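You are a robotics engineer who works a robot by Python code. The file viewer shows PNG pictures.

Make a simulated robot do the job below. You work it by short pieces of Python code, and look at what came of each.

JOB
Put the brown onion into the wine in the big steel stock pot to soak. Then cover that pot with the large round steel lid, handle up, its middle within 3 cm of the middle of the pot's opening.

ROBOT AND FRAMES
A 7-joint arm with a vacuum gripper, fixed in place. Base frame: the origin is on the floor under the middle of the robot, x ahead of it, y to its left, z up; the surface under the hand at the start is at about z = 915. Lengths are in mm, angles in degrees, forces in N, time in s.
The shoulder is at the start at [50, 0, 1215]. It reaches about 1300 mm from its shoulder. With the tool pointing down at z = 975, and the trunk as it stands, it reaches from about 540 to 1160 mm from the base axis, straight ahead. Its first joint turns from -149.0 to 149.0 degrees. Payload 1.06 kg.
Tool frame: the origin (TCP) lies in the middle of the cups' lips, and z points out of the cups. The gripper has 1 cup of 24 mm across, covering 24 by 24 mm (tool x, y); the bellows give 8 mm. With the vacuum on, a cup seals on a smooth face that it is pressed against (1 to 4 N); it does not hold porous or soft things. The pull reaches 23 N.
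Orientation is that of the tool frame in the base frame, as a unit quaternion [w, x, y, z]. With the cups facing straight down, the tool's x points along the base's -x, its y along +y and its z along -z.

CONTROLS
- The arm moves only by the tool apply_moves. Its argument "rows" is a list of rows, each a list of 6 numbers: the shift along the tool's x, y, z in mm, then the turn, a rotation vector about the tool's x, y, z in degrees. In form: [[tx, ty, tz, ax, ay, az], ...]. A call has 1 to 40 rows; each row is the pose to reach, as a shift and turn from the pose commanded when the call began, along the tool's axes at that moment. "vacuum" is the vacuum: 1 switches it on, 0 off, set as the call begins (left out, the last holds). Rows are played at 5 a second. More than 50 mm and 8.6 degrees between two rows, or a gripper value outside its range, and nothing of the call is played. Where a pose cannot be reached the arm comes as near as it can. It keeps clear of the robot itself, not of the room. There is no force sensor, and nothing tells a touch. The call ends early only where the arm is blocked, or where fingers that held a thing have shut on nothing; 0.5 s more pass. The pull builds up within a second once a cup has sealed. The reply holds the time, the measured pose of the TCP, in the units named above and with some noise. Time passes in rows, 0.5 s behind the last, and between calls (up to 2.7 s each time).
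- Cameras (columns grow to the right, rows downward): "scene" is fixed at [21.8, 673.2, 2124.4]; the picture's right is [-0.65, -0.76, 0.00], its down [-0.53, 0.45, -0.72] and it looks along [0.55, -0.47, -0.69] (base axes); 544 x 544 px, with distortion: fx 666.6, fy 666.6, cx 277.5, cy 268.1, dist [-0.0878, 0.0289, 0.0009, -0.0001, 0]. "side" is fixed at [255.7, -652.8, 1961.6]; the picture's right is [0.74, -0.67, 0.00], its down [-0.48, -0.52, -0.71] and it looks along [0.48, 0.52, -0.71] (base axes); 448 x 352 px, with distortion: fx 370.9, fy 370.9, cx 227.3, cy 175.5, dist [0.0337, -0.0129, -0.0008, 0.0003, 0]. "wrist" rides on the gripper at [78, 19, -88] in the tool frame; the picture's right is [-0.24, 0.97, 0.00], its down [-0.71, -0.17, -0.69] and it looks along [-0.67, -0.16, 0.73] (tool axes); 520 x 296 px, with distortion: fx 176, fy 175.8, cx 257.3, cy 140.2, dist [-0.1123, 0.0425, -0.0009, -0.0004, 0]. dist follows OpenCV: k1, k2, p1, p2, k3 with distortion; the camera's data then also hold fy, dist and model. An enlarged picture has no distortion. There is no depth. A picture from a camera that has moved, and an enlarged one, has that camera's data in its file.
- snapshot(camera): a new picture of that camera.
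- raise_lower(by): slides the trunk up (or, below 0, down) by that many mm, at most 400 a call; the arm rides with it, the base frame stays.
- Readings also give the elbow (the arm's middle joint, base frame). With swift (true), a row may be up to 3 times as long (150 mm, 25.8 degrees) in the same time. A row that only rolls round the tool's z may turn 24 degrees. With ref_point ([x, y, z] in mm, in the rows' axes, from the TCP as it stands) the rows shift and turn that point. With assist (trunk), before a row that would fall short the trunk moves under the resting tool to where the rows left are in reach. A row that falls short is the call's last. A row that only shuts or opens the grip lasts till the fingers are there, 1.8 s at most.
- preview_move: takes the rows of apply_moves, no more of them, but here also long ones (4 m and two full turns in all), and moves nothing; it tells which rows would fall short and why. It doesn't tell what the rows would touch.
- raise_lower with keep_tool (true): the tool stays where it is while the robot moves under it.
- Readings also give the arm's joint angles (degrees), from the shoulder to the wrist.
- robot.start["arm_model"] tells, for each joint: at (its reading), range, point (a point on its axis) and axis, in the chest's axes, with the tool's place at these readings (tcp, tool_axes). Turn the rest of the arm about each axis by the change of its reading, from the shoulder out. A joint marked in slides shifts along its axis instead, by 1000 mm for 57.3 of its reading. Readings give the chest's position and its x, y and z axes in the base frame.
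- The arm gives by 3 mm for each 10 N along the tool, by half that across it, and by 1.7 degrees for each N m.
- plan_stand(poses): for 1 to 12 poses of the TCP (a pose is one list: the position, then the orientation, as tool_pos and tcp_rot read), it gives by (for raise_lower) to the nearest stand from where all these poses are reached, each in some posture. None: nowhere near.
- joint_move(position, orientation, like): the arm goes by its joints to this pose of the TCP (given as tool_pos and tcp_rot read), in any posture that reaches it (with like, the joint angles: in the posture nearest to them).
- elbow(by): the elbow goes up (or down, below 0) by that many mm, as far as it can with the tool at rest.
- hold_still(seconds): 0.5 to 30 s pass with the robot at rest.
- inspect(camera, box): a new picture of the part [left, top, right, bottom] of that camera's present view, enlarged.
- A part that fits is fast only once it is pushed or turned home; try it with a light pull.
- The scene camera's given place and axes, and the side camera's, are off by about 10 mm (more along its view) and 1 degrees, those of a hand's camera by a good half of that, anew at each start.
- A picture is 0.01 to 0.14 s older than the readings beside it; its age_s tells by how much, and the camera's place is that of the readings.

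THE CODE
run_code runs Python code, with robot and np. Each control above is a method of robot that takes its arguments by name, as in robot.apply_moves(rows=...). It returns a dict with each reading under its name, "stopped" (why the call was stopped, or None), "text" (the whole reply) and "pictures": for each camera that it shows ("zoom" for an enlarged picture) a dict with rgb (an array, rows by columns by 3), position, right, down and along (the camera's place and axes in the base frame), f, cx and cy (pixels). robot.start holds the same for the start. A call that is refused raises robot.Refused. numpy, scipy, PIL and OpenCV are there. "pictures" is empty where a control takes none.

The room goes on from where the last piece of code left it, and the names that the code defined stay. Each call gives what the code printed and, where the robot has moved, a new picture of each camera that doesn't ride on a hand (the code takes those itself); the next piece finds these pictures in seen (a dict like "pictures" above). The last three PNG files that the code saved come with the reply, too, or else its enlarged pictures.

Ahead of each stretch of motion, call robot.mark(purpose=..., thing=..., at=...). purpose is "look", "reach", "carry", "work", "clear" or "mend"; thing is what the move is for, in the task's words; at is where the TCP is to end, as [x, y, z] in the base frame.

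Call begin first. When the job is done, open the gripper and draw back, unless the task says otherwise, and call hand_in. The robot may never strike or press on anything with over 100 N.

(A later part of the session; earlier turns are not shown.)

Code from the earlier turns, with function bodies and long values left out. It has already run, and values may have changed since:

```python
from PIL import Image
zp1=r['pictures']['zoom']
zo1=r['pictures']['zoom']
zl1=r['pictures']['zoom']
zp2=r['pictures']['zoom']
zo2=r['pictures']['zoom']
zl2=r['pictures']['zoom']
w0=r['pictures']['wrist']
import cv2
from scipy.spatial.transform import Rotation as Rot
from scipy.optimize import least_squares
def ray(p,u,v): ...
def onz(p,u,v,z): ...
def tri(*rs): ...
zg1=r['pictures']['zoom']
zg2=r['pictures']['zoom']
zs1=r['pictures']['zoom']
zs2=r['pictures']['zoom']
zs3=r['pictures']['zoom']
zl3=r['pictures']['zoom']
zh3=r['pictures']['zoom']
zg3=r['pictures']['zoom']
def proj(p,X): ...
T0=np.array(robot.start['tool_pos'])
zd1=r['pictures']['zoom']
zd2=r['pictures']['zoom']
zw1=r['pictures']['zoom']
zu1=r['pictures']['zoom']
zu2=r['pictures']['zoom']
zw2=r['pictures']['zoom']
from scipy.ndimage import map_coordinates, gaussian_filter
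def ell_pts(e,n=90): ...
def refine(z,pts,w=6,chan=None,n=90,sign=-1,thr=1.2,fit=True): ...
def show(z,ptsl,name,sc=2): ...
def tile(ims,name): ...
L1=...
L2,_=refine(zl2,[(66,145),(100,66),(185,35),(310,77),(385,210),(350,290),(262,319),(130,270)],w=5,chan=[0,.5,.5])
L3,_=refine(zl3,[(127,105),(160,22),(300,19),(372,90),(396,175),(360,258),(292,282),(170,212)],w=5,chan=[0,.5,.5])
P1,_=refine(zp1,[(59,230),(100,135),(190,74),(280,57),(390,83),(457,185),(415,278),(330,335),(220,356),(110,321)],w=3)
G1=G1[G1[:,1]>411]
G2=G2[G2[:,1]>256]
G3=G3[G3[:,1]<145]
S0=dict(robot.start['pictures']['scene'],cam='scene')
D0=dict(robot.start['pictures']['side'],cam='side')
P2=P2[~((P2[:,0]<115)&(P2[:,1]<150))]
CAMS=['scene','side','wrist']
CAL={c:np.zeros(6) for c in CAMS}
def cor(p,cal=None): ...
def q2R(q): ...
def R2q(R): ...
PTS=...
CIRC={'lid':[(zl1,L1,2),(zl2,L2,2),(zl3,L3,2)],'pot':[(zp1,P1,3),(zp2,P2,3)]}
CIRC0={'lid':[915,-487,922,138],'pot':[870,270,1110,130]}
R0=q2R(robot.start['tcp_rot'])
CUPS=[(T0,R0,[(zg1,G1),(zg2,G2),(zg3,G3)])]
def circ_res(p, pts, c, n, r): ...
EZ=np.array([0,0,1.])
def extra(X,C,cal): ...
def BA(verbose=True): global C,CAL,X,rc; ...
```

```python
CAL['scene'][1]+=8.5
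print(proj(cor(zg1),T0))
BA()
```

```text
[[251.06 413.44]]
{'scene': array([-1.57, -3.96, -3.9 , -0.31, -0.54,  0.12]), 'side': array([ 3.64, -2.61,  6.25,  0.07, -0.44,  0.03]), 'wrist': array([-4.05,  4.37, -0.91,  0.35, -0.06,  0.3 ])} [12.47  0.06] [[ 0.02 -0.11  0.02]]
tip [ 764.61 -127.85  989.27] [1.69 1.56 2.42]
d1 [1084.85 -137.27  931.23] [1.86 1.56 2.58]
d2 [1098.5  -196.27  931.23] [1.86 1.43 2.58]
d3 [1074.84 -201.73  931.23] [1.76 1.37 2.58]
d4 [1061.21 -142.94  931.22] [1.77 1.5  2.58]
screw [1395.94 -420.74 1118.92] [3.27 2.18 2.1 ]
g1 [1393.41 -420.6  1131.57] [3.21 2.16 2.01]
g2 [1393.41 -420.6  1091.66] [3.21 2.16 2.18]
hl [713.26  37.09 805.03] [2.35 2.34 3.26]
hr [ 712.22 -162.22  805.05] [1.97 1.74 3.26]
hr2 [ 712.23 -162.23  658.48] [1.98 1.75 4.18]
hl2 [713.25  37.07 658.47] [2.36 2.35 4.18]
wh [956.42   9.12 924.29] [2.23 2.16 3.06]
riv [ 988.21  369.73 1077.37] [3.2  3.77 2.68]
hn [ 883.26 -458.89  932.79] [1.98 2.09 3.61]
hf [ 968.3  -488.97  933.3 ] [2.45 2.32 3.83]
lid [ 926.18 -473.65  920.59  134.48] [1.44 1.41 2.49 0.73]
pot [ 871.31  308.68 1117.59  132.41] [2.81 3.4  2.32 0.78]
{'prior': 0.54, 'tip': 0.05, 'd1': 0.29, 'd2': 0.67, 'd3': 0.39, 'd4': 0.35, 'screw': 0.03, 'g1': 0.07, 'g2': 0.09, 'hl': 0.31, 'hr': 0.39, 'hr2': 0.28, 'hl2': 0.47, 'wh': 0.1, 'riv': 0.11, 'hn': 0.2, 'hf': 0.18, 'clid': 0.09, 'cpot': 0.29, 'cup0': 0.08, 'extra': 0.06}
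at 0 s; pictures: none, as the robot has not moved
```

```python
O1,e1=refine(zo1,[(195,245),(222,182),(290,155),(350,180),(381,240),(355,305),(287,336),(220,310)],w=6,chan=[1,0.5,-1],fit=False)
O2,e2=refine(zo2,[(164,176),(185,131),(231,114),(278,131),(297,178),(277,222),(231,240),(183,221)],w=5,chan=[1,0.5,-1],fit=False)
tile([show(zo1,[O1],None,3)[420:1060,540:1200],show(zo2,[O2],None,4)[400:1040,600:1260]],'a.png')
def sph_res(x):
    r=[]
    for z,P in((zo1,O1),(zo2,O2)):
        p=cor(z)
        for u,v in P:
            o,d=ray(p,u,v);S=np.array([1,1,x[3]/x[4]]);o=(o-x[:3])*S;d=d*S;d/=np.linalg.norm(d)
            r.append(np.linalg.norm(np.cross(o,d))-x[3])
    return np.array(r)
s=least_squares(sph_res,[760,-135,945,36,32],loss='soft_l1',f_scale=.5);print(s.x,np.std(s.fun));print(s.fun)
# wine level
for u,v in[(140,328),(190,268),(255,235),(310,229),(370,237),(420,262)]:
    o,d=ray(cor(zp1),u,v)
    ts=np.arange(1000,1800,.5);Q=o+ts[:,None]*d;rr=np.linalg.norm(Q[:,:2]-C['pot'][:2],axis=1)
    i=np.where(rr<127)[0][-1];print('wine',Q[i])
for u,v in[(270,501),(200,485),(350,485)]:
    for z in (915,925,935,945): 
        q=onz(cor(zp1),u,v,z);print(z,np.linalg.norm(q[:2]-C['pot'][:2]).round(1),end=' | ')
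    print()
print('oil base',onz(cor(zw1),410,470,917),onz(cor(zo2),138,68,917))
b=onz(cor(zw1),410,470,917);print('oil top',tri(ray(cor(zw1),422,58),(b,EZ)))
print('wine top',tri(ray(cor(S0),15,313),ray(cor(D0),138.5,54.5)))
for x in (900,950,1000):
    o,d=ray(cor(S0),193,46);print('hood',o+d*(x-o[0])/d[0])
print('backsplash',tri(ray(cor(S0),113,240),(np.array([1390,0,0.]),EZ))[0],onz(cor(S0),113,240,915),onz(cor(S0),262,391,915))
print('edge',onz(cor(zo1),544,222,915),onz(cor(zo1),80,535,915))
```

```text
[ 758.52 -134.96  941.43   36.69   34.29] 0.755728638185438
[ 0.24  0.39  0.54  0.69  0.83  0.98  1.01  1.04  1.07  1.08  1.19  1.29
  1.38  1.46  1.42  1.48  1.32  1.15  0.98  0.79  0.7   0.5   0.3   0.2
  0.09 -0.02 -0.13 -0.23 -0.23 -0.23 -0.22 -0.19 -0.16 -0.22 -0.16 -0.2
 -0.31 -0.42 -0.61 -0.69 -0.76 -0.71 -0.65 -0.58 -0.4  -0.31 -0.12 -0.12
 -0.02  0.08  0.29  0.39  0.49  0.48  0.57  0.55  0.63  0.69  0.85  0.9
  0.93  0.96  0.98  0.98  1.08  1.07  1.15  1.12  1.09  1.06  1.02  0.68
  0.54  0.3   0.16  0.02 -0.21 -0.34 -0.47 -0.59 -0.6  -0.51 -0.5  -0.4
 -0.38 -0.36 -0.23 -0.19 -0.05  0.09 -1.84 -1.85 -1.85 -1.84 -1.66 -1.61
 -1.54 -1.32 -1.23 -0.86 -0.61 -0.51 -0.26 -0.15 -0.04 -0.08 -0.13 -0.05
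  0.02  0.08  0.13  0.3   0.32  0.33  0.18  0.15 -0.02 -0.07 -0.27 -0.2
 -0.28 -0.22 -0.02  0.04 -0.05  0.02 -0.06 -0.12 -0.18 -0.37 -0.4  -0.55
 -0.55 -0.53 -0.5   0.56  2.2   0.57 -0.62 -0.65 -0.67 -0.68 -0.68 -0.68
 -0.53 -0.53 -0.38 -0.38 -0.25 -0.13 -0.02  0.08  0.16  0.22  0.27  0.44
  0.44  0.57  0.68  0.76  0.69  0.6   0.77  0.65  0.51  0.37  0.35  0.05
  0.02 -0.28 -0.45 -0.61 -0.77 -0.92 -1.2  -1.32 -1.57 -1.53 -1.46 -1.66]
wine [976.27 379.89 928.35]
wine [997.29 322.94 934.37]
wine [991.36 267.73 936.44]
wine [971.03 230.48 933.4 ]
wine [934.47 198.79 932.39]
wine [889.32 183.13 931.38]
915 108.1 | 925 114.4 | 935 120.7 | 945 127.1 | 
915 111.0 | 925 115.3 | 935 119.8 | 945 124.6 | 
915 106.8 | 925 113.4 | 935 120.0 | 945 126.6 | 
oil base [781.07 -24.45 917.  ] [783.43 -27.85 917.  ]
oil top (array([ 780.9 ,  -24.63, 1196.47]), [np.float64(0.25190948083138076), np.float64(0.2519094808312428)])
wine top (array([ 887.13,  537.8 , 1300.21]), [np.float64(3.637081577293701), np.float64(3.6370815772938)])
hood [ 900.    123.25 1645.36]
hood [ 950.     91.84 1617.74]
hood [1000.     60.42 1590.12]
backsplash [1413.84   61.07  859.5 ] [1375.87  146.28  915.  ] [716.6  149.47 915.  ]
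edge [ 715.14 -242.23  915.  ] [717.75  11.27 915.  ]
at 0 s; pictures: a.png
```

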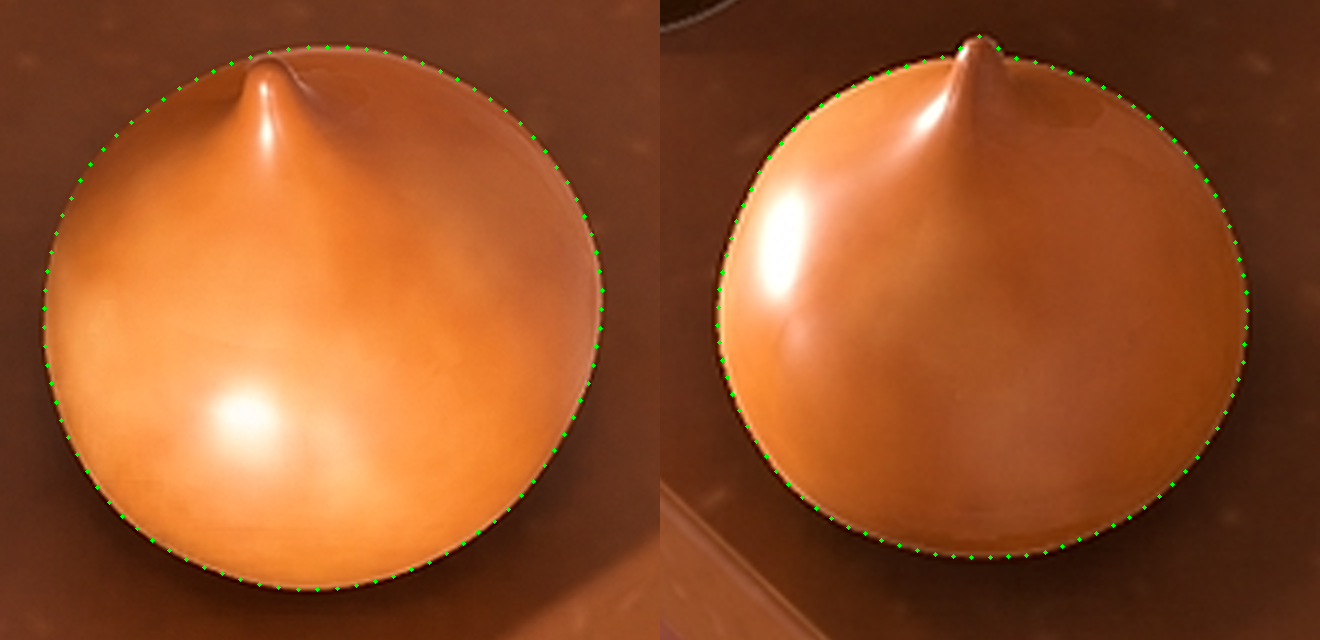

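```python
from scipy.spatial.transform import Slerp
from scipy.interpolate import CubicSpline, BSpline
cmdP=T0.copy();cmdR=R0.copy()
def rows_of(poses):
    return [list(map(float,np.r_[cmdR.T@(P-cmdP),np.degrees(Rot.from_matrix(cmdR.T@R).as_rotvec())])) for P,R in poses]
def ease(n): 
    t=np.arange(1,n+1)/n; return t*t*(3-2*t)
def line(P,R,n,P0=None,Ra=None):
    P0=cmdP if P0 is None else P0; Ra=cmdR if Ra is None else Ra
    sl=Slerp([0,1],Rot.from_matrix([Ra,R]))
    return [(P0+(np.array(P)-P0)*s,sl(s).as_matrix()) for s in ease(n)]
def steps(poses):
    a=[(cmdP,cmdR)]+poses
    return np.array([[np.linalg.norm(a[i+1][0]-a[i][0]),np.degrees(Rot.from_matrix(a[i][1].T@a[i+1][1]).magnitude())] for i in range(len(poses))])
def go(poses,**k):
    global cmdP,cmdR,last
    last=robot.apply_moves(rows=rows_of(poses),**k)
    cmdP,cmdR=poses[-1][0].copy(),poses[-1][1].copy()
    print(last['text']);print('stopped',last['stopped'],'cmd',cmdP,'err',np.array(last['tool_pos'])-cmdP,np.degrees(Rot.from_matrix(q2R(last['tcp_rot'])@cmdR.T).as_rotvec()))
    return last
def aim(zt,Rb=R0):
    zt=np.array(zt,float);zt/=np.linalg.norm(zt);ax=np.cross(Rb[:,2],zt);s=np.linalg.norm(ax)
    return Rb if s<1e-9 else Rot.from_rotvec(ax/s*np.arctan2(s,Rb[:,2]@zt)).as_matrix()@Rb
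OC=s.x[:3].copy()
th=np.radians(35);h=np.array([-.65,-.76]);h/=np.linalg.norm(h)
nO=np.r_[np.sin(th)*h,np.cos(th)]
RO=aim(-nO);PO=OC+35.2*nO
pre=PO+45*nO
ps=line(pre,RO,13);print(PO,pre,steps(ps).max(0))
print(robot.preview_move(rows=rows_of(ps+[(PO-5*nO,RO)]))['text'])
print(robot.plan_stand(poses=[[*map(float,PO),*R2q(RO)],[871,309,990,0,0,1,0],[871,309,1280,0,0,1,0],[750,-150,1320,0,0,1,0],[930,-450,930,0,0,1,0]])['text'])
```

```text
[ 745.4  -150.31  970.26] [ 728.62 -169.92 1007.12] [45.82  4.03]
every row is in reach
by: None
at 0 s; pictures: scene, side
```

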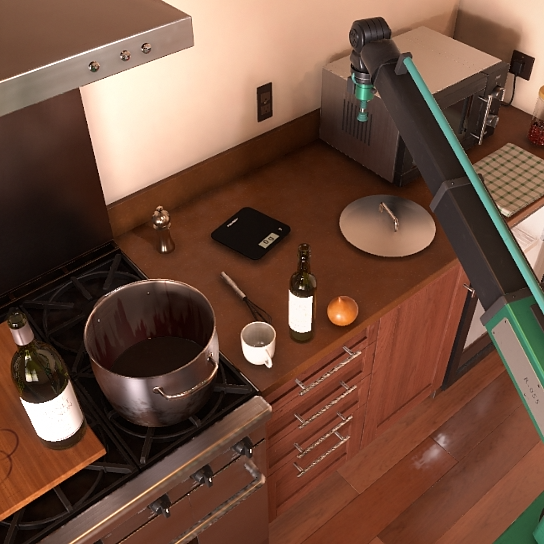

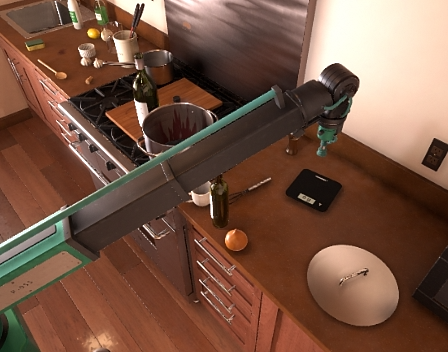

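```python
for p in [[*map(float,PO),*R2q(RO)],[871,309,990,0,0,1,0],[871,309,1280,0,0,1,0],[750,-150,1320,0,0,1,0],[930,-450,930,0,0,1,0],[900,-25,1270,0,0,1,0]]:
    print(np.array(p),robot.plan_stand(poses=[p])['text'])
```

```text
[ 745.4  -150.31  970.26    0.2     0.      0.95    0.23] by: 0.0
[871 309 990   0   0   1   0] by: 0.0
[ 871  309 1280    0    0    1    0] by: 0.0
[ 750 -150 1320    0    0    1    0] by: None
[ 930 -450  930    0    0    1    0] by: 0.0
[ 900  -25 1270    0    0    1    0] by: 0.0
at 0 s; pictures: scene, side
```

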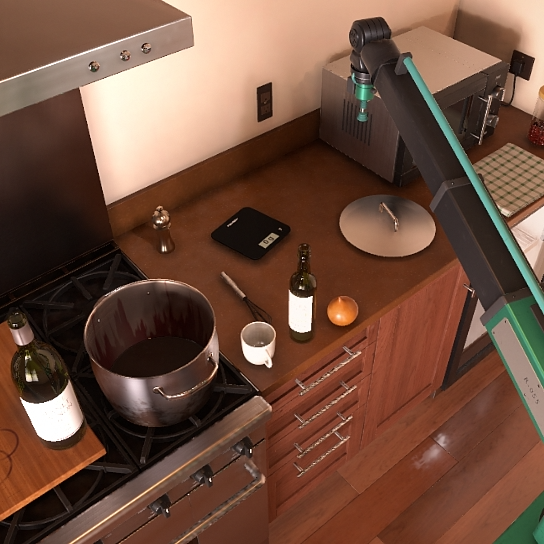

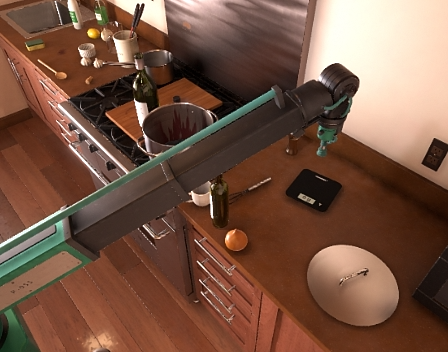

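```python
robot.mark(purpose='reach',thing='brown onion',at=[float(v) for v in PO])
go(ps)
T1=np.array(last['tool_pos']);R1=q2R(last['tcp_rot'])
def zoom(cam,Xw,half,aspect=None):
    base={'scene':S0,'side':D0}[cam]
    u,v=proj(cor(base),np.array(Xw,float))[0];H,W=base['rgb'].shape[:2];hv=half*H/W
    z=robot.inspect(camera=cam,box=[int(u-half),int(v-hv),int(u+half),int(v+hv)])['pictures']['zoom'];z['cam']=cam;return z
def wz(box):
    z=robot.inspect(camera='wrist',box=box)['pictures']['zoom'];z['cam']='wrist';return z
def ws():
    z=robot.snapshot(camera='wrist')['pictures']['wrist'];z['cam']='wrist';return z
def ring(c,R,r,n=24):
    t=np.linspace(0,2*np.pi,n,endpoint=False);return np.array(c)+r*(np.cos(t)[:,None]*R[:,0]+np.sin(t)[:,None]*R[:,1])
a1=zoom('scene',(T1+OC)/2,45);a2=zoom('side',(T1+OC)/2,37);a3=wz([150,100,370,260]);w1=ws()
tile([show(z,[proj(cor(z),ring(T1,R1,12.5)),proj(cor(z),PO),proj(cor(z),X['tip'])],None) for z in (a1,a2)],'a.png')
show(a3,[proj(cor(a3),ring(T1,R1,12.5)),proj(cor(a3),PO),proj(cor(a3),X['tip'])],'b.png');show(w1,[],'c.png');
```

```text
t: 3.1
tool_pos: [727.2, -169.1, 1008.3]
tcp_rot: [0.195, 0.0, 0.954, 0.228]
joint angles: [22.6, 85.8, 3.5, 6.7, 34.0, -76.4, -28.0]
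elbow: [563.7, -212.3, 1173.7]
joints allow a turn about the tool's z of: [200.0, -140.0]
trunk travel left (down, up): [-710.0, 0.0]
chest position: [-0.3, -0.7, 1213.4]
chest axes: [[1.0, 0.0, -0.0001], [0.0, 1.0, 0.0], [0.0001, 0.0, 1.0]]
stopped None cmd [ 728.62 -169.92 1007.12] err [-1.42  0.82  1.18] [-0.06  0.06  0.  ]
at 3 s; pictures: scene, side, a.png, b.png, c.png
```

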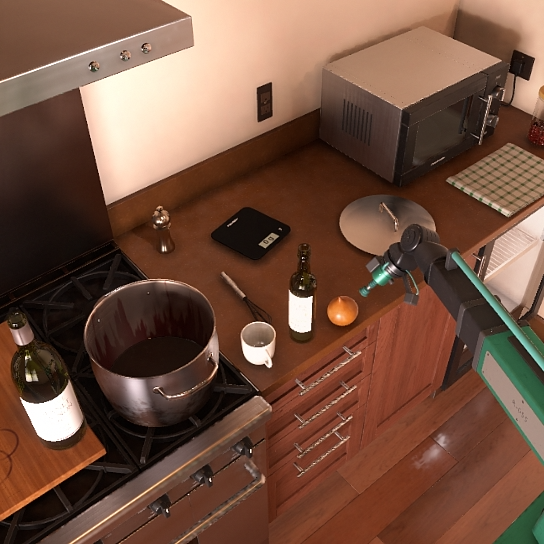

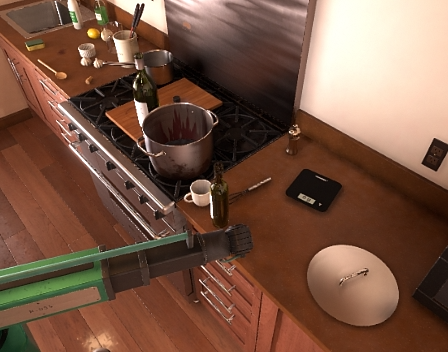

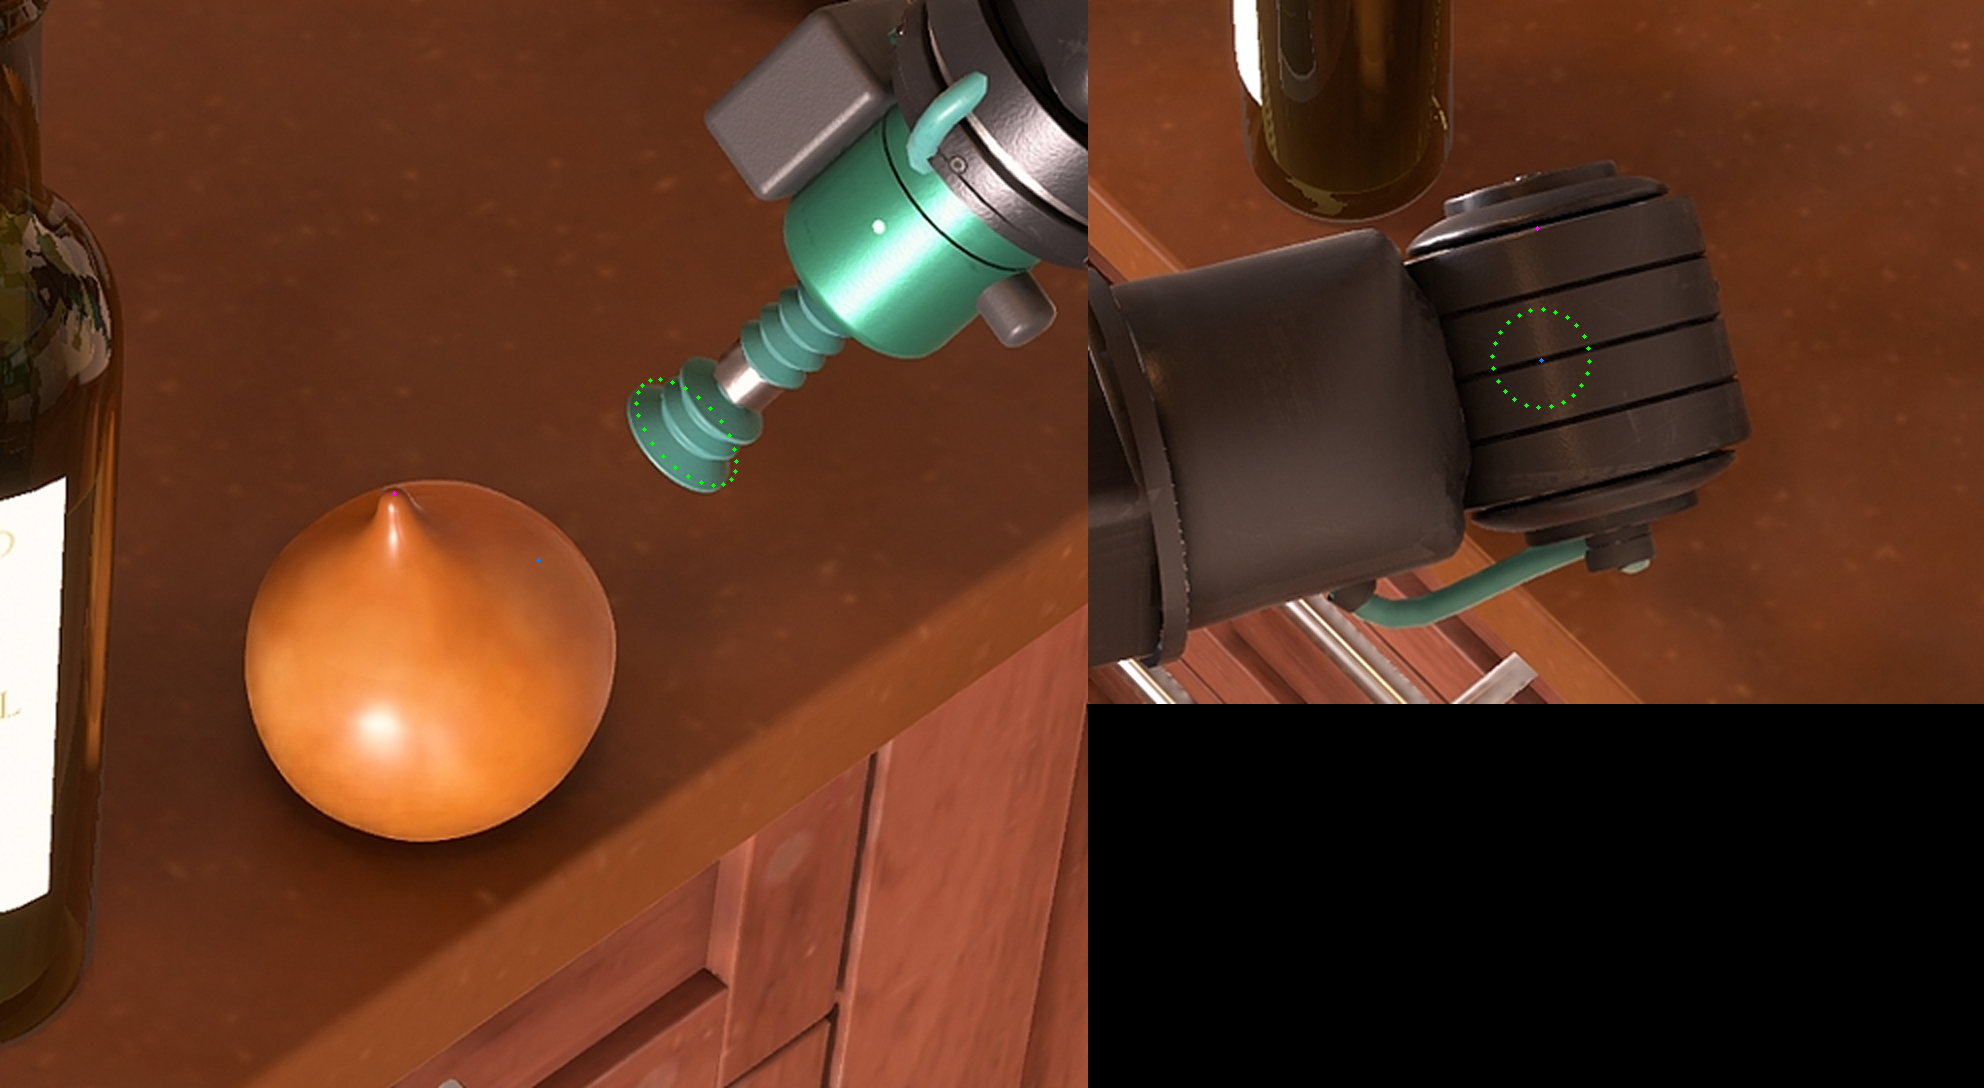

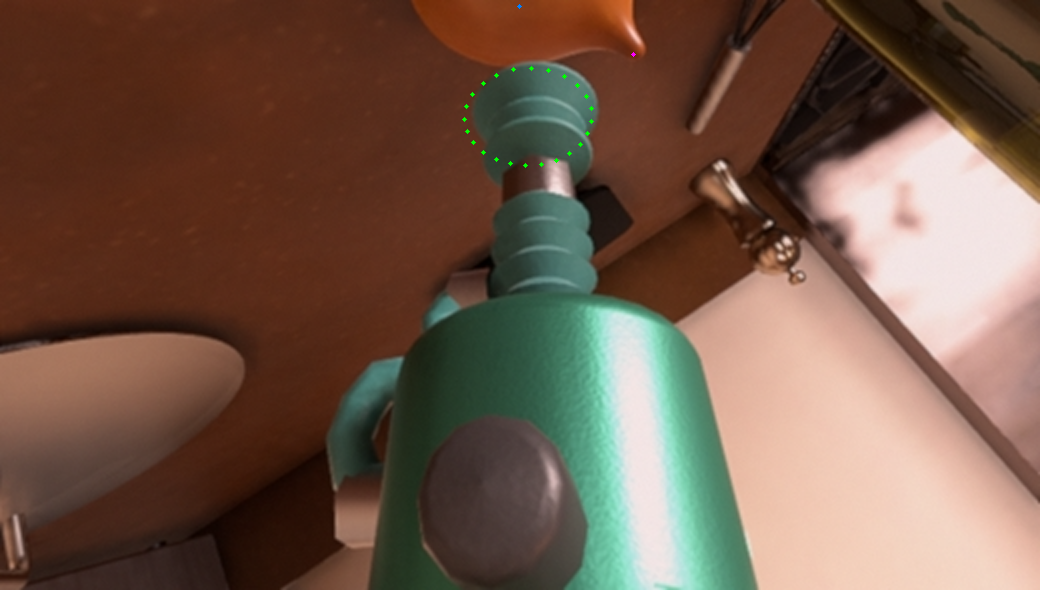

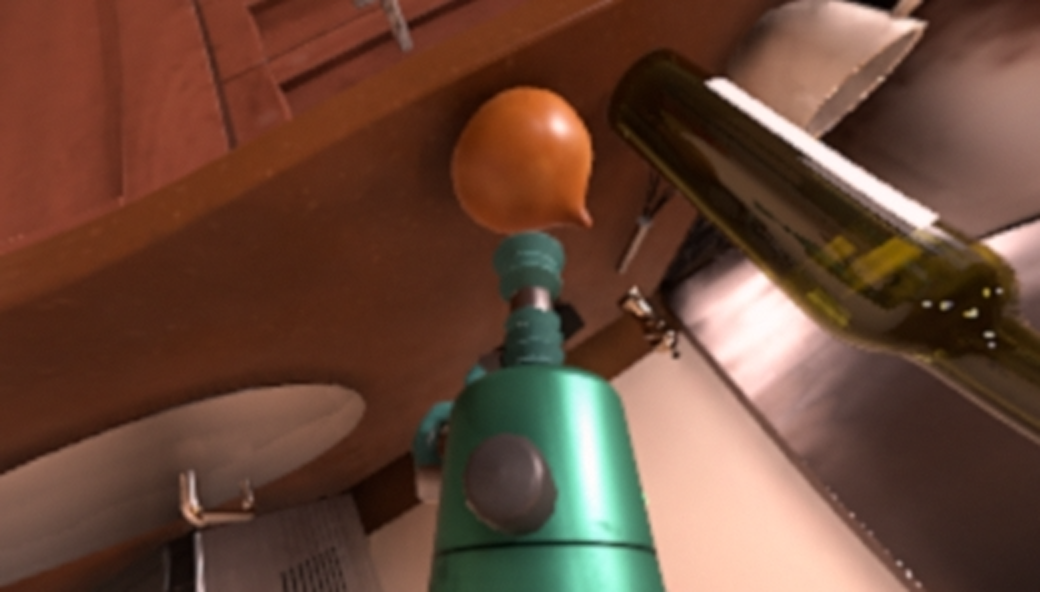

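```python
zo3=wz([175,30,355,132]);zp3=zoom('side',[871,309,1030],62);zl4=wz([0,175,200,289])
print(R0.T@(w0['position']-T0),R1.T@(w1['position']-T1),cmdR.T@(w1['position']-cmdP), w1['position'],zo3['position'])
show(zo3,[proj(cor(zo3),PO),proj(cor(zo3),X['tip'])],'a.png')
show(zp3,[proj(cor(zp3),ring(C['pot'][:3],np.eye(3),C['pot'][3],40))],'b.png',3)
show(zl4,[proj(cor(zl4),ring(C['lid'][:3],np.eye(3),C['lid'][3],60)),proj(cor(zl4),[X['hn'],X['hf']])],'c.png',3);
```

```text
[ 78.3  18.  -89.1] [ 77.75  19.33 -87.21] [ 78.61  20.81 -88.4 ] [ 621.2 -182.8 1059.3] [ 621.2 -182.8 1059.3]
at 3 s; pictures: a.png, b.png, c.png
```

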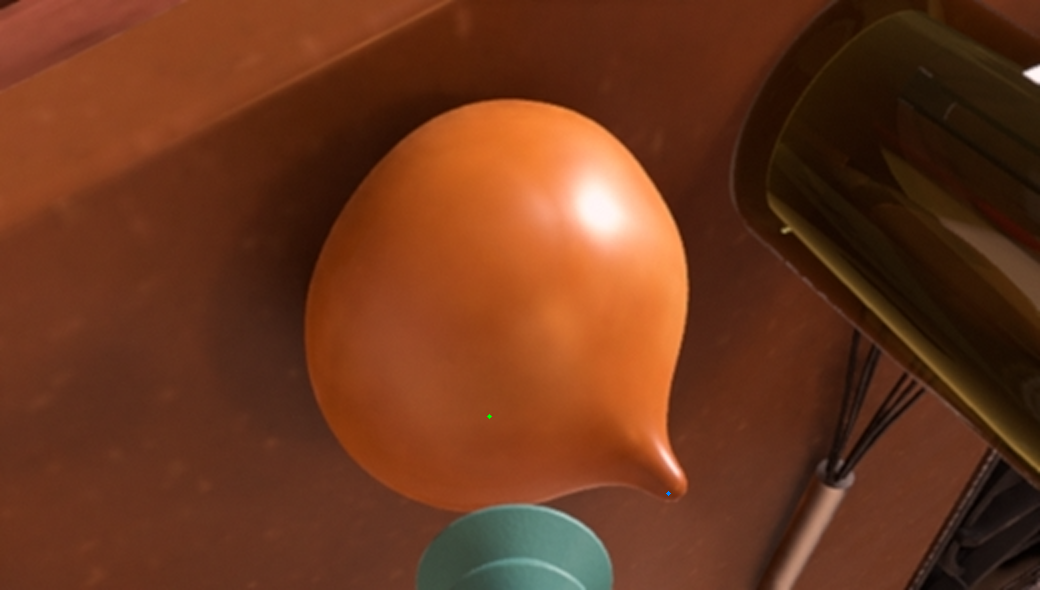

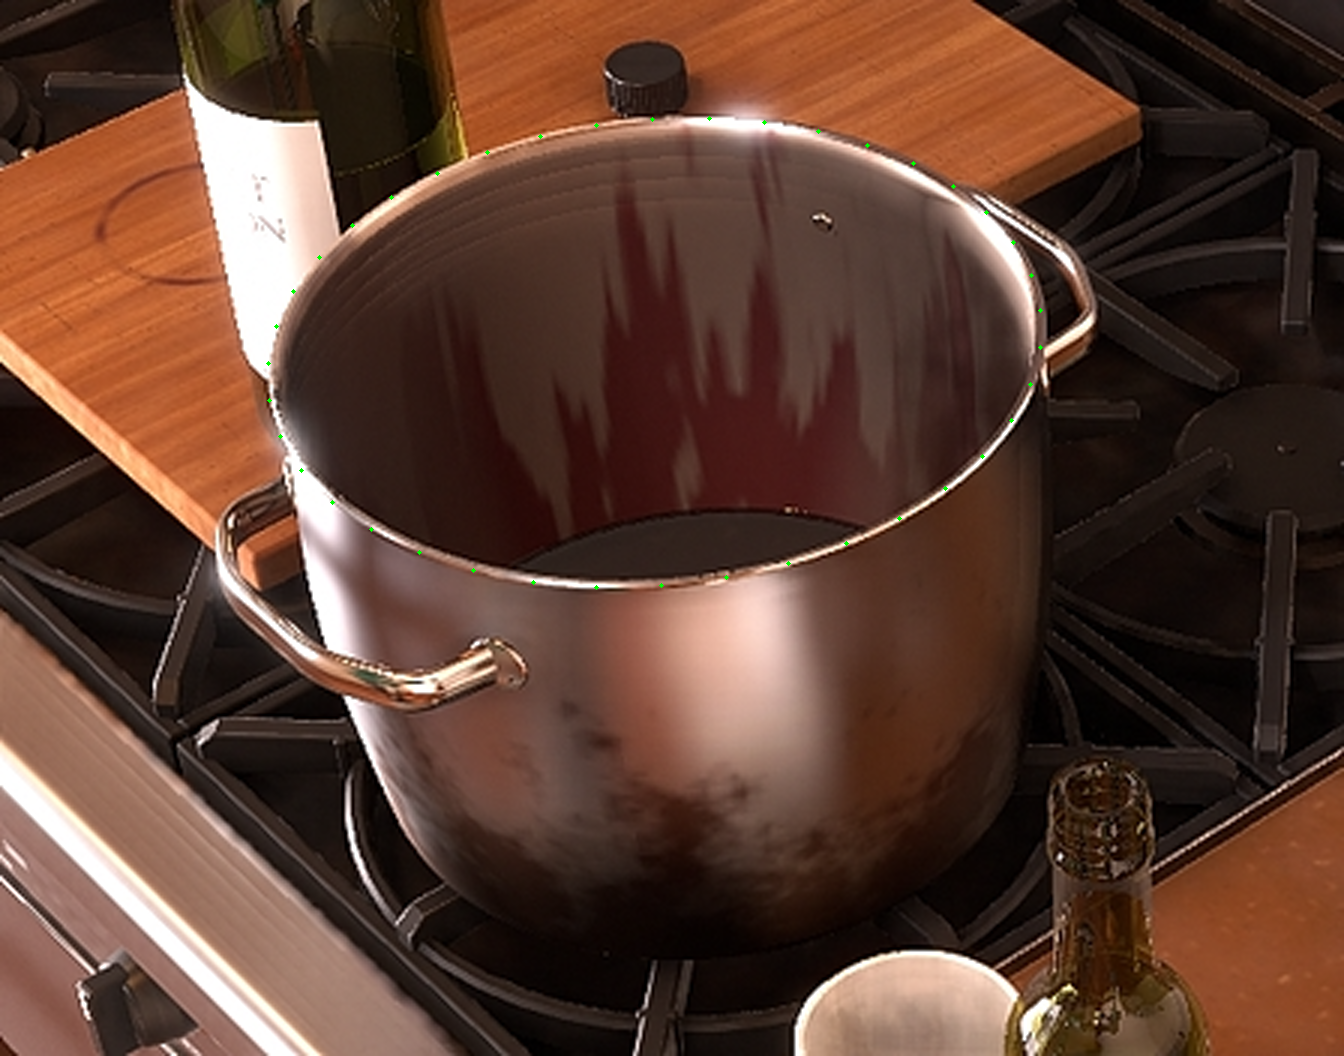

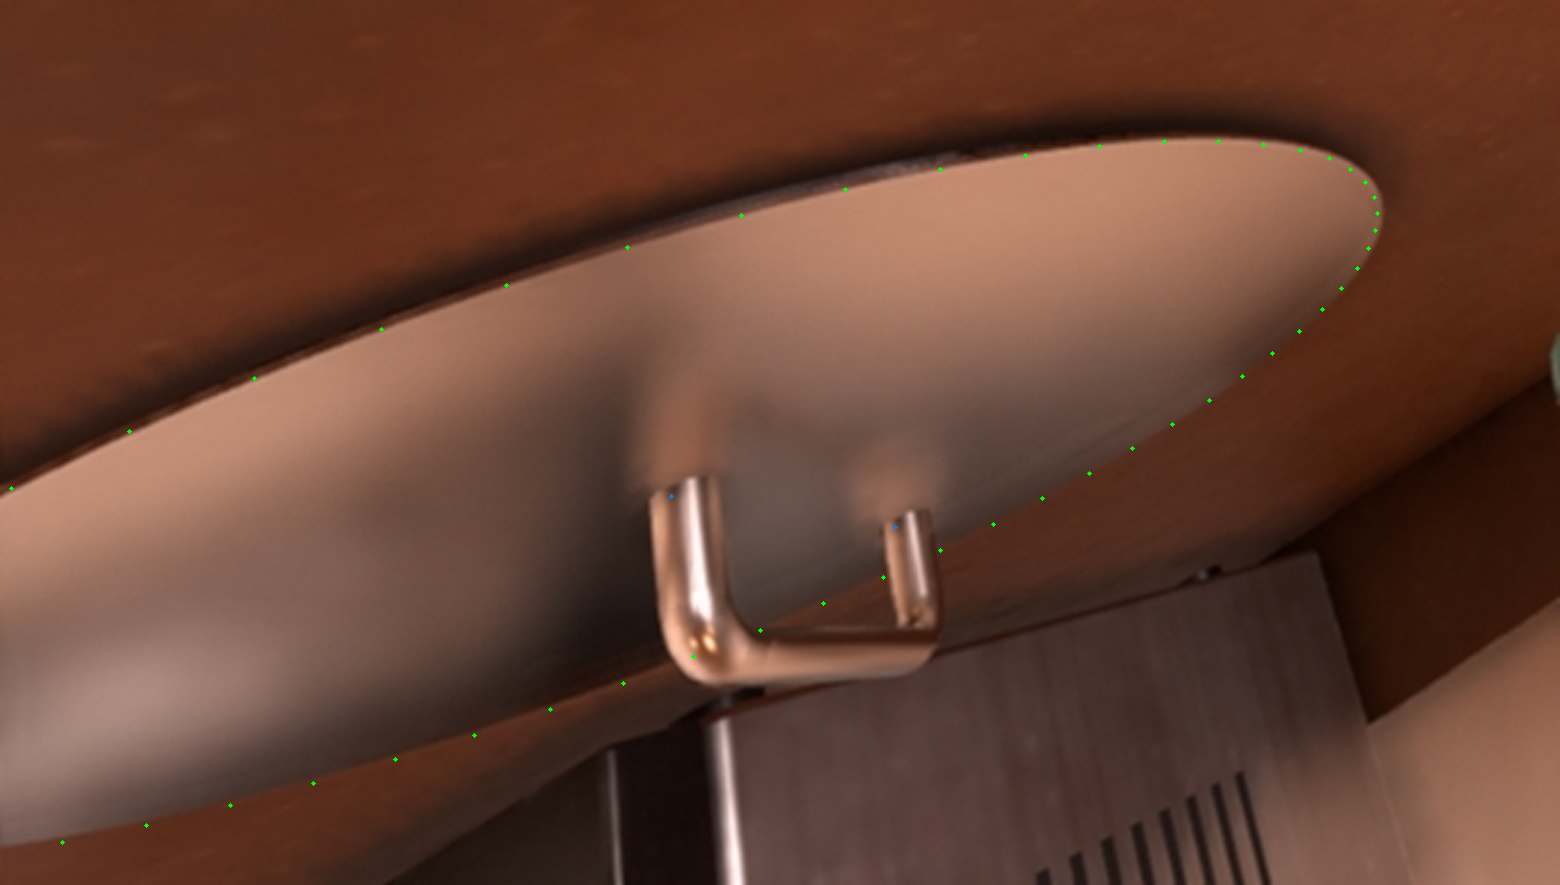

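```python
CO=np.array([78,18.87,-88.1])
def tcp(w,R): return w['position']-R@CO
T0c=tcp(w0,R0);T1c=tcp(w1,R1);print(T0c,T1c)
def ref_along(z,P,N,w,chan,sign=-1):
    im=z['rgb'].astype(float); g=gaussian_filter(im@np.array(chan,float),0.8);s=np.arange(-w,w+.01,.25);out=[]
    for p,nn in zip(P,N):
        q=p+s[:,None]*nn
        if q.min()<1 or q[:,0].max()>g.shape[1]-2 or q[:,1].max()>g.shape[0]-2: continue
        d=np.gradient(map_coordinates(g,[q[:,1],q[:,0]],order=3));d=np.abs(d) if sign==0 else sign*d
        out.append(q[np.argmax(d)])
    return np.array(out)
def normals(P):
    t=np.roll(P,-1,0)-np.roll(P,1,0);N=np.stack([t[:,1],-t[:,0]],1);N/=np.linalg.norm(N,axis=1)[:,None]
    return N if np.mean(np.sum(N*(P-P.mean(0)),1))>0 else -N
def cup_pts(z,T,R,shift=(0,0),w=5):
    p=cor(z);P=proj(p,ring(T,R,12.5,40))+shift;N=normals(P);ax=np.diff(proj(p,[T,T+R[:,2]]),axis=0)[0];ax/=np.linalg.norm(ax)
    k=N@ax>-0.05;return ref_along(z,P[k],N[k],w,[-1,1,0])
Ga=cup_pts(a1,T1,R1,(-3,3))
CUPS=[(T0c,R0,CUPS[0][2]),(T1c,R1,[(a1,Ga)])]
P=proj(cor(zl4),ring(C['lid'][:3],np.eye(3),C['lid'][3],90));N=normals(P);k=(N[:,1]<0)|(P[:,0]>440)
L4=ref_along(zl4,P[k],N[k],4,[1,1,1])
P=proj(cor(zp3),ring(C['pot'][:3],np.eye(3),C['pot'][3],60));N=normals(P);k=P[:,0]>125
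P3=ref_along(zp3,P[k],N[k],2,[1,1,1])
CIRC['lid'].append((zl4,L4,4));CIRC['pot']=[(zp1,P1,3),(zp3,P3,3)]
PTS['tip'].append((zo3,338,245,2));PTS['wh'].append((zo3,417.5,236.5,2))
PTS['hn'].append((zl4,227.5,163,2));PTS['hf'].append((zl4,301.5,173,2))
PTS['bc']=[(zp3,84,184,1.5)]
zb=zoom('scene',onz(cor(S0),130,440,930),45)
show(zb,[],'c.png')
del PTS['bc']
BA()
poly=np.array([(305,325),(320,255),(360,185),(420,127),(470,104),(515,98),(570,109),(620,146),(660,200),(682,250),(688,295),(680,350),(669,400),(668,430),(677,458),(687,482),(683,497),(668,501),(640,491),(615,486),(585,490),(550,499),(520,506),(480,511),(450,510),(400,493),(355,459),(320,405)])/2.
from scipy.interpolate import splprep,splev
tck,_=splprep(np.r_[poly,poly[:1]].T,s=0,per=True);P=np.array(splev(np.linspace(0,1,110,endpoint=False),tck)).T;N=normals(P)
k=~((P[:,1]>245)&(P[:,0]>228)&(P[:,0]<272))
O3=ref_along(zo3,P[k],N[k],3,[1,.5,-.5])
show(zo3,[O3],'a.png');show(a1,[Ga,proj(cor(a1),ring(T1c,R1,12.5))],'b.png');
```

```text
[ 892.6  -294.47 1348.8 ] [ 727.72 -168.32 1007.87]
{'scene': array([ 0.25, -4.25, -6.96, -0.29, -0.59,  0.11]), 'side': array([ 4.1 , -2.11,  3.01,  0.12, -0.47,  0.  ]), 'wrist': array([-5.14,  5.11, -2.69,  0.28, -0.02,  0.31])} [12.48 -0.02] [[ 0.12 -0.1   0.29]
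 [-0.08  0.27 -0.25]]
tip [ 763.84 -127.98  990.51] [0.98 0.66 0.93]
d1 [1085.   -137.58  932.22] [1.26 1.08 1.22]
d2 [1098.71 -196.66  932.22] [1.26 1.14 1.22]
d3 [1075.01 -202.15  932.21] [1.21 1.09 1.22]
d4 [1061.32 -143.27  932.21] [1.22 1.04 1.22]
screw [1396.72 -421.36 1120.22] [1.76 1.85 1.47]
g1 [1394.2  -421.22 1132.89] [1.67 1.82 1.41]
g2 [1394.2  -421.22 1092.93] [1.67 1.82 1.46]
hl [712.7   36.83 805.74] [1.3  1.07 1.56]
hr [ 711.8  -162.75  805.75] [1.17 1.07 1.55]
hr2 [ 711.81 -162.76  659.08] [1.18 1.09 2.07]
hl2 [712.7   36.81 659.07] [1.31 1.09 2.08]
wh [955.56   9.43 925.95] [1.6  1.1  1.56]
riv [ 987.63  370.1  1078.75] [2.37 1.17 1.98]
hn [ 883.57 -459.65  933.33] [1.57 1.62 1.71]
hf [ 969.   -489.76  933.6 ] [1.83 1.84 1.97]
lid [ 926.29 -474.61  921.39  134.72] [1.09 0.99 1.   0.23]
pot [ 870.75  308.8  1118.67  132.67] [1.81 0.97 1.41 0.34]
{'prior': 0.58, 'tip': 0.29, 'd1': 0.33, 'd2': 0.73, 'd3': 0.37, 'd4': 0.34, 'screw': 0.02, 'g1': 0.08, 'g2': 0.09, 'hl': 0.29, 'hr': 0.38, 'hr2': 0.26, 'hl2': 0.43, 'wh': 0.46, 'riv': 0.18, 'hn': 0.22, 'hf': 0.26, 'clid': 0.1, 'cpot': 0.32, 'cup0': 0.09, 'cup1': 0.09, 'extra': 0.05}
at 3 s; pictures: c.png, a.png, b.png
```

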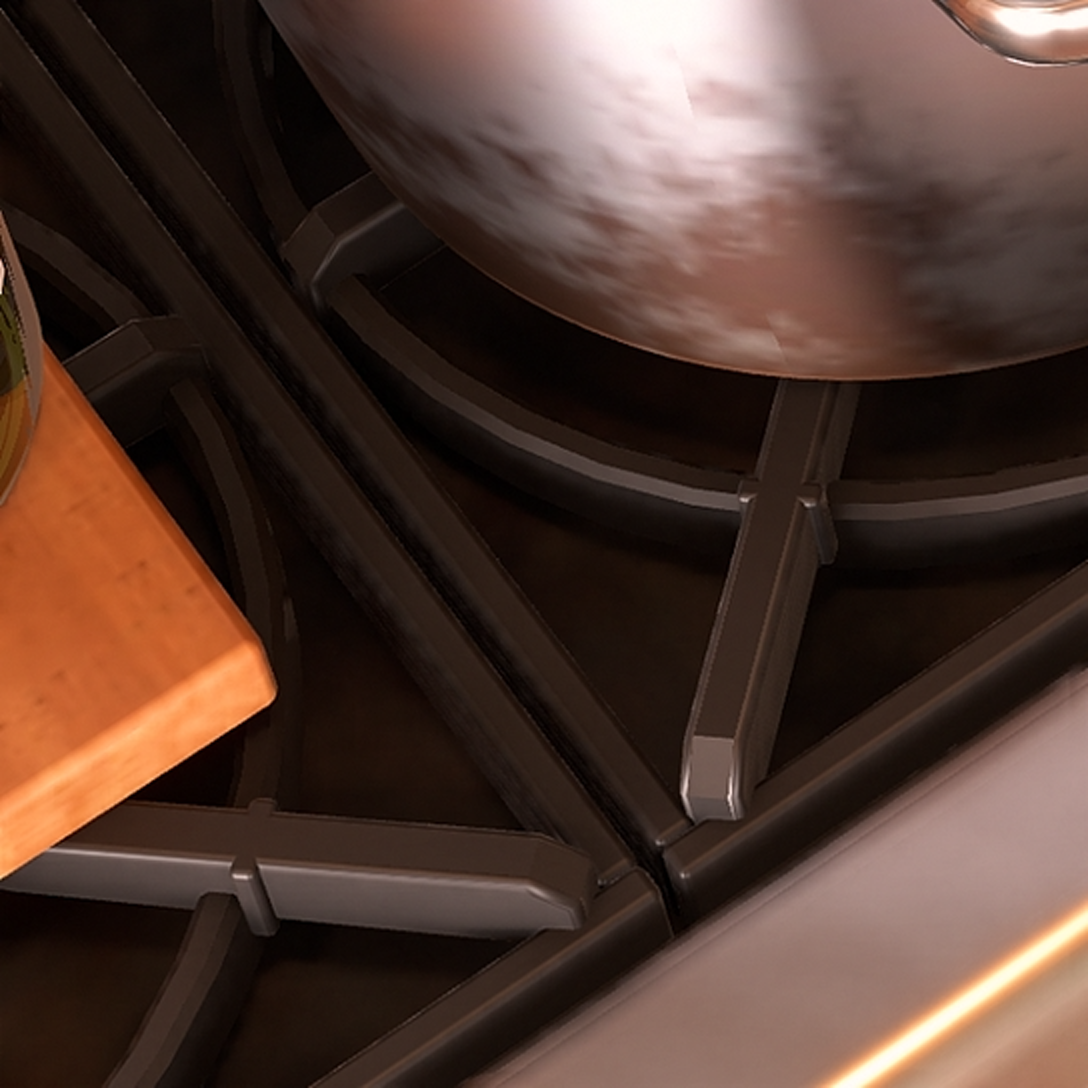

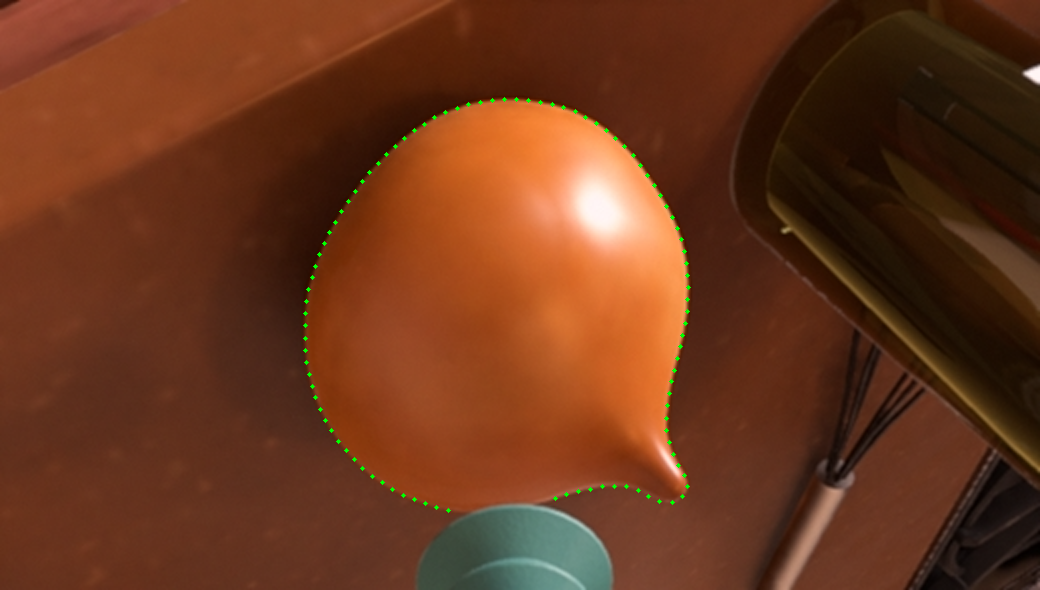

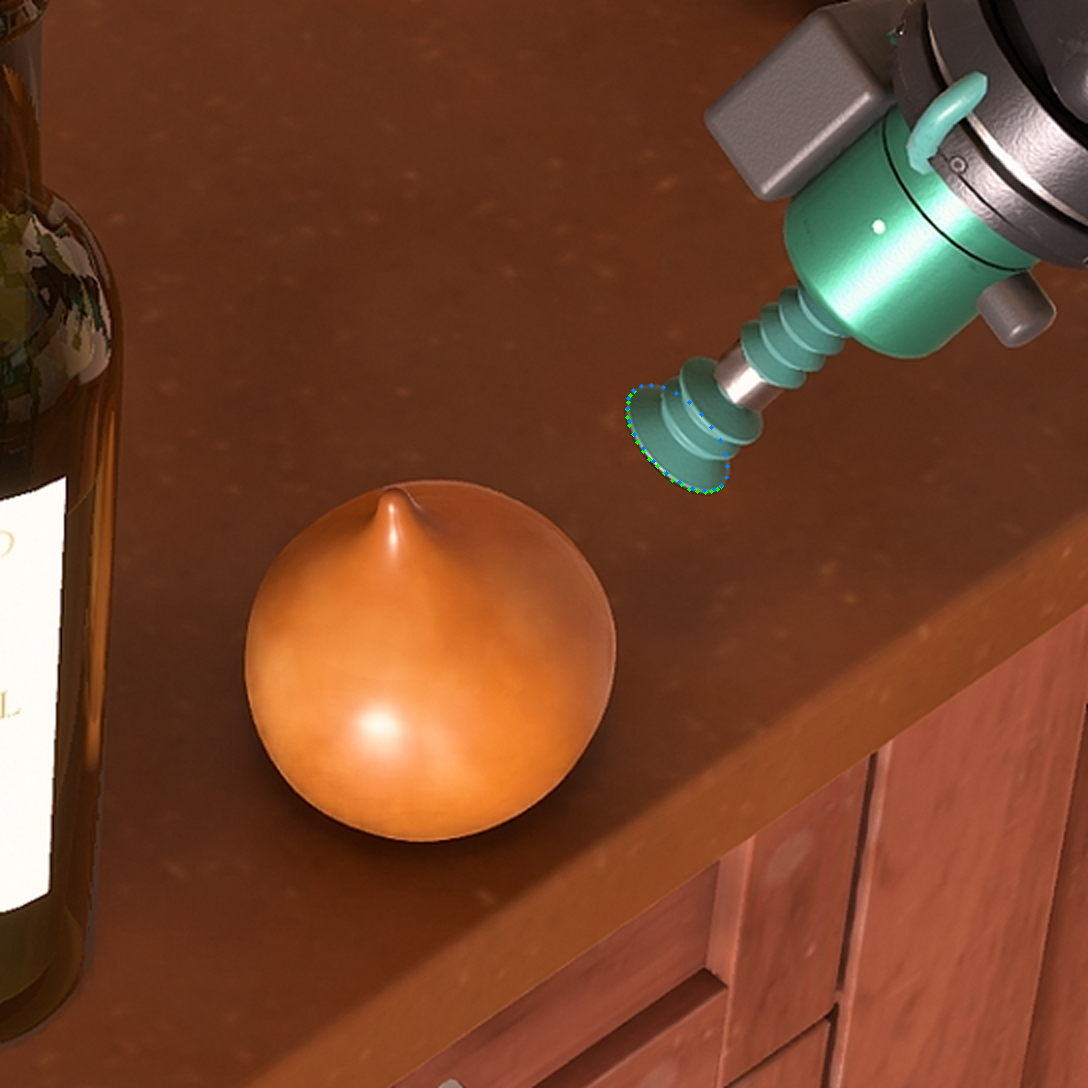

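```python
kn=np.radians([0,4,8,14,22,35,50,70,90,110,130,150,180])
RAYS=[ray(cor(z),u,v) for z,P in((zo1,O1),(zo2,O2),(zo3,O3)) for u,v in P]
Oo=np.array([r[0] for r in RAYS]);Od=np.array([r[1] for r in RAYS])
t0=np.sum((OC-Oo)*Od,1);SP=Oo[:,None]+Od[:,None]*(t0[:,None]+np.arange(-40,40.1,.5))[...,None]
def fon(x,Q):
    c=np.r_[x[:2],943.];a=X['tip']-c;a/=np.linalg.norm(a);e1=np.cross([0,1,0],a);e1/=np.linalg.norm(e1);e2=np.cross(a,e1)
    V=Q-c;r=np.linalg.norm(V,axis=-1);th=np.arccos(np.clip(V@a/r,-1,1));ph=np.arctan2(V@e2,V@e1)
    rr=CubicSpline(kn,x[2:15],bc_type=('natural',(1,0.)))(th);s=np.sin(th);cz=np.cos(th);l=x[15:]
    rr=rr+s**2*(l[0]*np.cos(2*ph)+l[1]*np.sin(2*ph))+s**3*(l[2]*np.cos(3*ph)+l[3]*np.sin(3*ph))+2*s*cz*(l[4]*np.cos(ph)+l[5]*np.sin(ph))+2.6*s*s*cz*(l[6]*np.cos(2*ph)+l[7]*np.sin(2*ph))
    return r-rr
pr0=np.array([50,47,41,37,35,35,36,37,37,36,34,30,28.])
def ro(x): return np.r_[fon(x,SP).min(1)/.4,(x[2:15]-pr0)/3,x[15:]/.7]
so=least_squares(ro,np.r_[OC[:2],pr0,np.zeros(8)],loss='soft_l1');xo=so.x;print(xo,np.std(so.fun[:len(RAYS)])*.4)
OC=np.r_[xo[:2],943.]
def hit(P,d):
    ts=np.arange(0,90,.05);f=fon(xo,P+ts[:,None]*d);return ts[np.argmax(f<0)]
for dth in (25,30,35,40,45):
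    u=np.r_[np.sin(np.radians(dth))*h,np.cos(np.radians(dth))];Pq=OC+u*(60-hit(OC+60*u,-u))
    rg=ring(Pq+30*nO,RO,12,12);d=np.array([hit(p,-nO) for p in rg])-30
    A=np.c_[(rg-Pq)@RO[:,:2],np.ones(12)];cf=np.linalg.lstsq(A,d,rcond=None)[0]
    print(dth,Pq,'tilt',np.degrees(cf[:2]),'sag',cf[2].round(2),'flat',np.ptp(d-A@cf).round(2))
print('grate',tri(ray(cor(zb),357,369),ray(cor(zp3),55,226.5)),'board',tri(ray(cor(zb),137,350),ray(cor(zp3),86,196)))
wp=[(zp1,np.array([(140,328),(190,268),(255,235),(310,229),(370,237),(420,262.)])),(zp3,np.array([(170,189),(205,175),(240,170.5),(265,171),(288,175.)]))]
sw=least_squares(lambda x:np.concatenate([circ_res(cor(z),P,np.r_[C['pot'][:2],x[0]],EZ,x[1]) for z,P in wp]),[940,120]);print('wine',sw.x,sw.fun)
```

```text
[ 758.25 -135.33   50.65   46.62   40.94   37.82   35.91   35.16   35.53
   36.45   37.17   37.21   35.39   29.89   28.02   -0.06   -0.1     0.23
   -0.37   -0.54   -0.48   -0.2     0.55] 0.221269224330522
25 [ 748.28 -146.99  975.9 ] tilt [-7.32  8.51] sag 1.87 flat 1.98
code19:8: RuntimeWarning: invalid value encountered in divide
  V=Q-c;r=np.linalg.norm(V,axis=-1);th=np.arccos(np.clip(V@a/r,-1,1));ph=np.arctan2(V@e2,V@e1)
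30 [ 746.39 -149.2   974.61] tilt [-5.25  6.17] sag 2.05 flat 1.05
35 [ 744.57 -151.33  973.06] tilt [-2.38  2.84] sag 2.12 flat 0.45
40 [ 742.81 -153.38  971.31] tilt [ 0.95 -1.2 ] sag 2.19 flat 0.25
45 [ 741.17 -155.29  969.27] tilt [ 4.63 -5.62] sag 2.25 flat 0.16
grate (array([724.04, 447.26, 955.44]), [np.float64(1.655069798964906), np.float64(1.6550697989647802)]) board (array([792.45, 496.53, 931.13]), [np.float64(0.5411952238390285), np.float64(0.5411952238393115)])
wine [942.16 121.35] [-0.81  0.39  1.45 -1.09 -0.83  0.91 -0.81 -0.4  -0.58  0.32  1.48]
at 3 s; pictures: none, as the robot has not moved
```

```python
PO=np.array([743.2,-153.0,971.7]);off=T1c-cmdP
tgt=PO-5.5*nO
robot.mark(purpose='reach',thing='brown onion',at=[float(v) for v in tgt])
Pa=cmdP.copy();ps=[(Pa+(tgt-off-Pa)*s,RO) for s in (.12,.35,.58,.74,.84,.91,.96,1.)]
go(ps,vacuum=1)
T2=np.array(last['tool_pos']);R2=q2R(last['tcp_rot'])
a1=zoom('scene',OC+[0,0,20],45);a3=wz([130,40,400,194]);print(tcp(a3,R2))
show(a1,[proj(cor(a1),ring(tcp(a3,R2),R2,12.5)),proj(cor(a1),X['tip'])],'a.png')
show(a3,[proj(cor(a3),ring(tcp(a3,R2),R2,12.5)),proj(cor(a3),X['tip'])],'b.png');
```

```text
t: 5.0
tool_pos: [743.8, -153.6, 970.3]
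tcp_rot: [0.198, 0.002, 0.953, 0.228]
joint angles: [20.8, 82.6, 3.9, 7.1, 34.5, -72.5, -28.4]
elbow: [578.3, -198.6, 1142.6]
joints allow a turn about the tool's z of: [200.0, -140.0]
trunk travel left (down, up): [-710.0, 0.0]
chest position: [-1.4, -0.2, 1215.4]
chest axes: [[1.0, -0.0003, 0.0009], [0.0003, 1.0, 0.0001], [-0.0009, -0.0001, 1.0]]
stopped None cmd [ 746.15 -152.2   966.45] err [-2.35 -1.4   3.85] [ 0.01 -0.24 -0.3 ]
[ 744.66 -152.81  970.34]
at 5 s; pictures: scene, side, a.png, b.png
```

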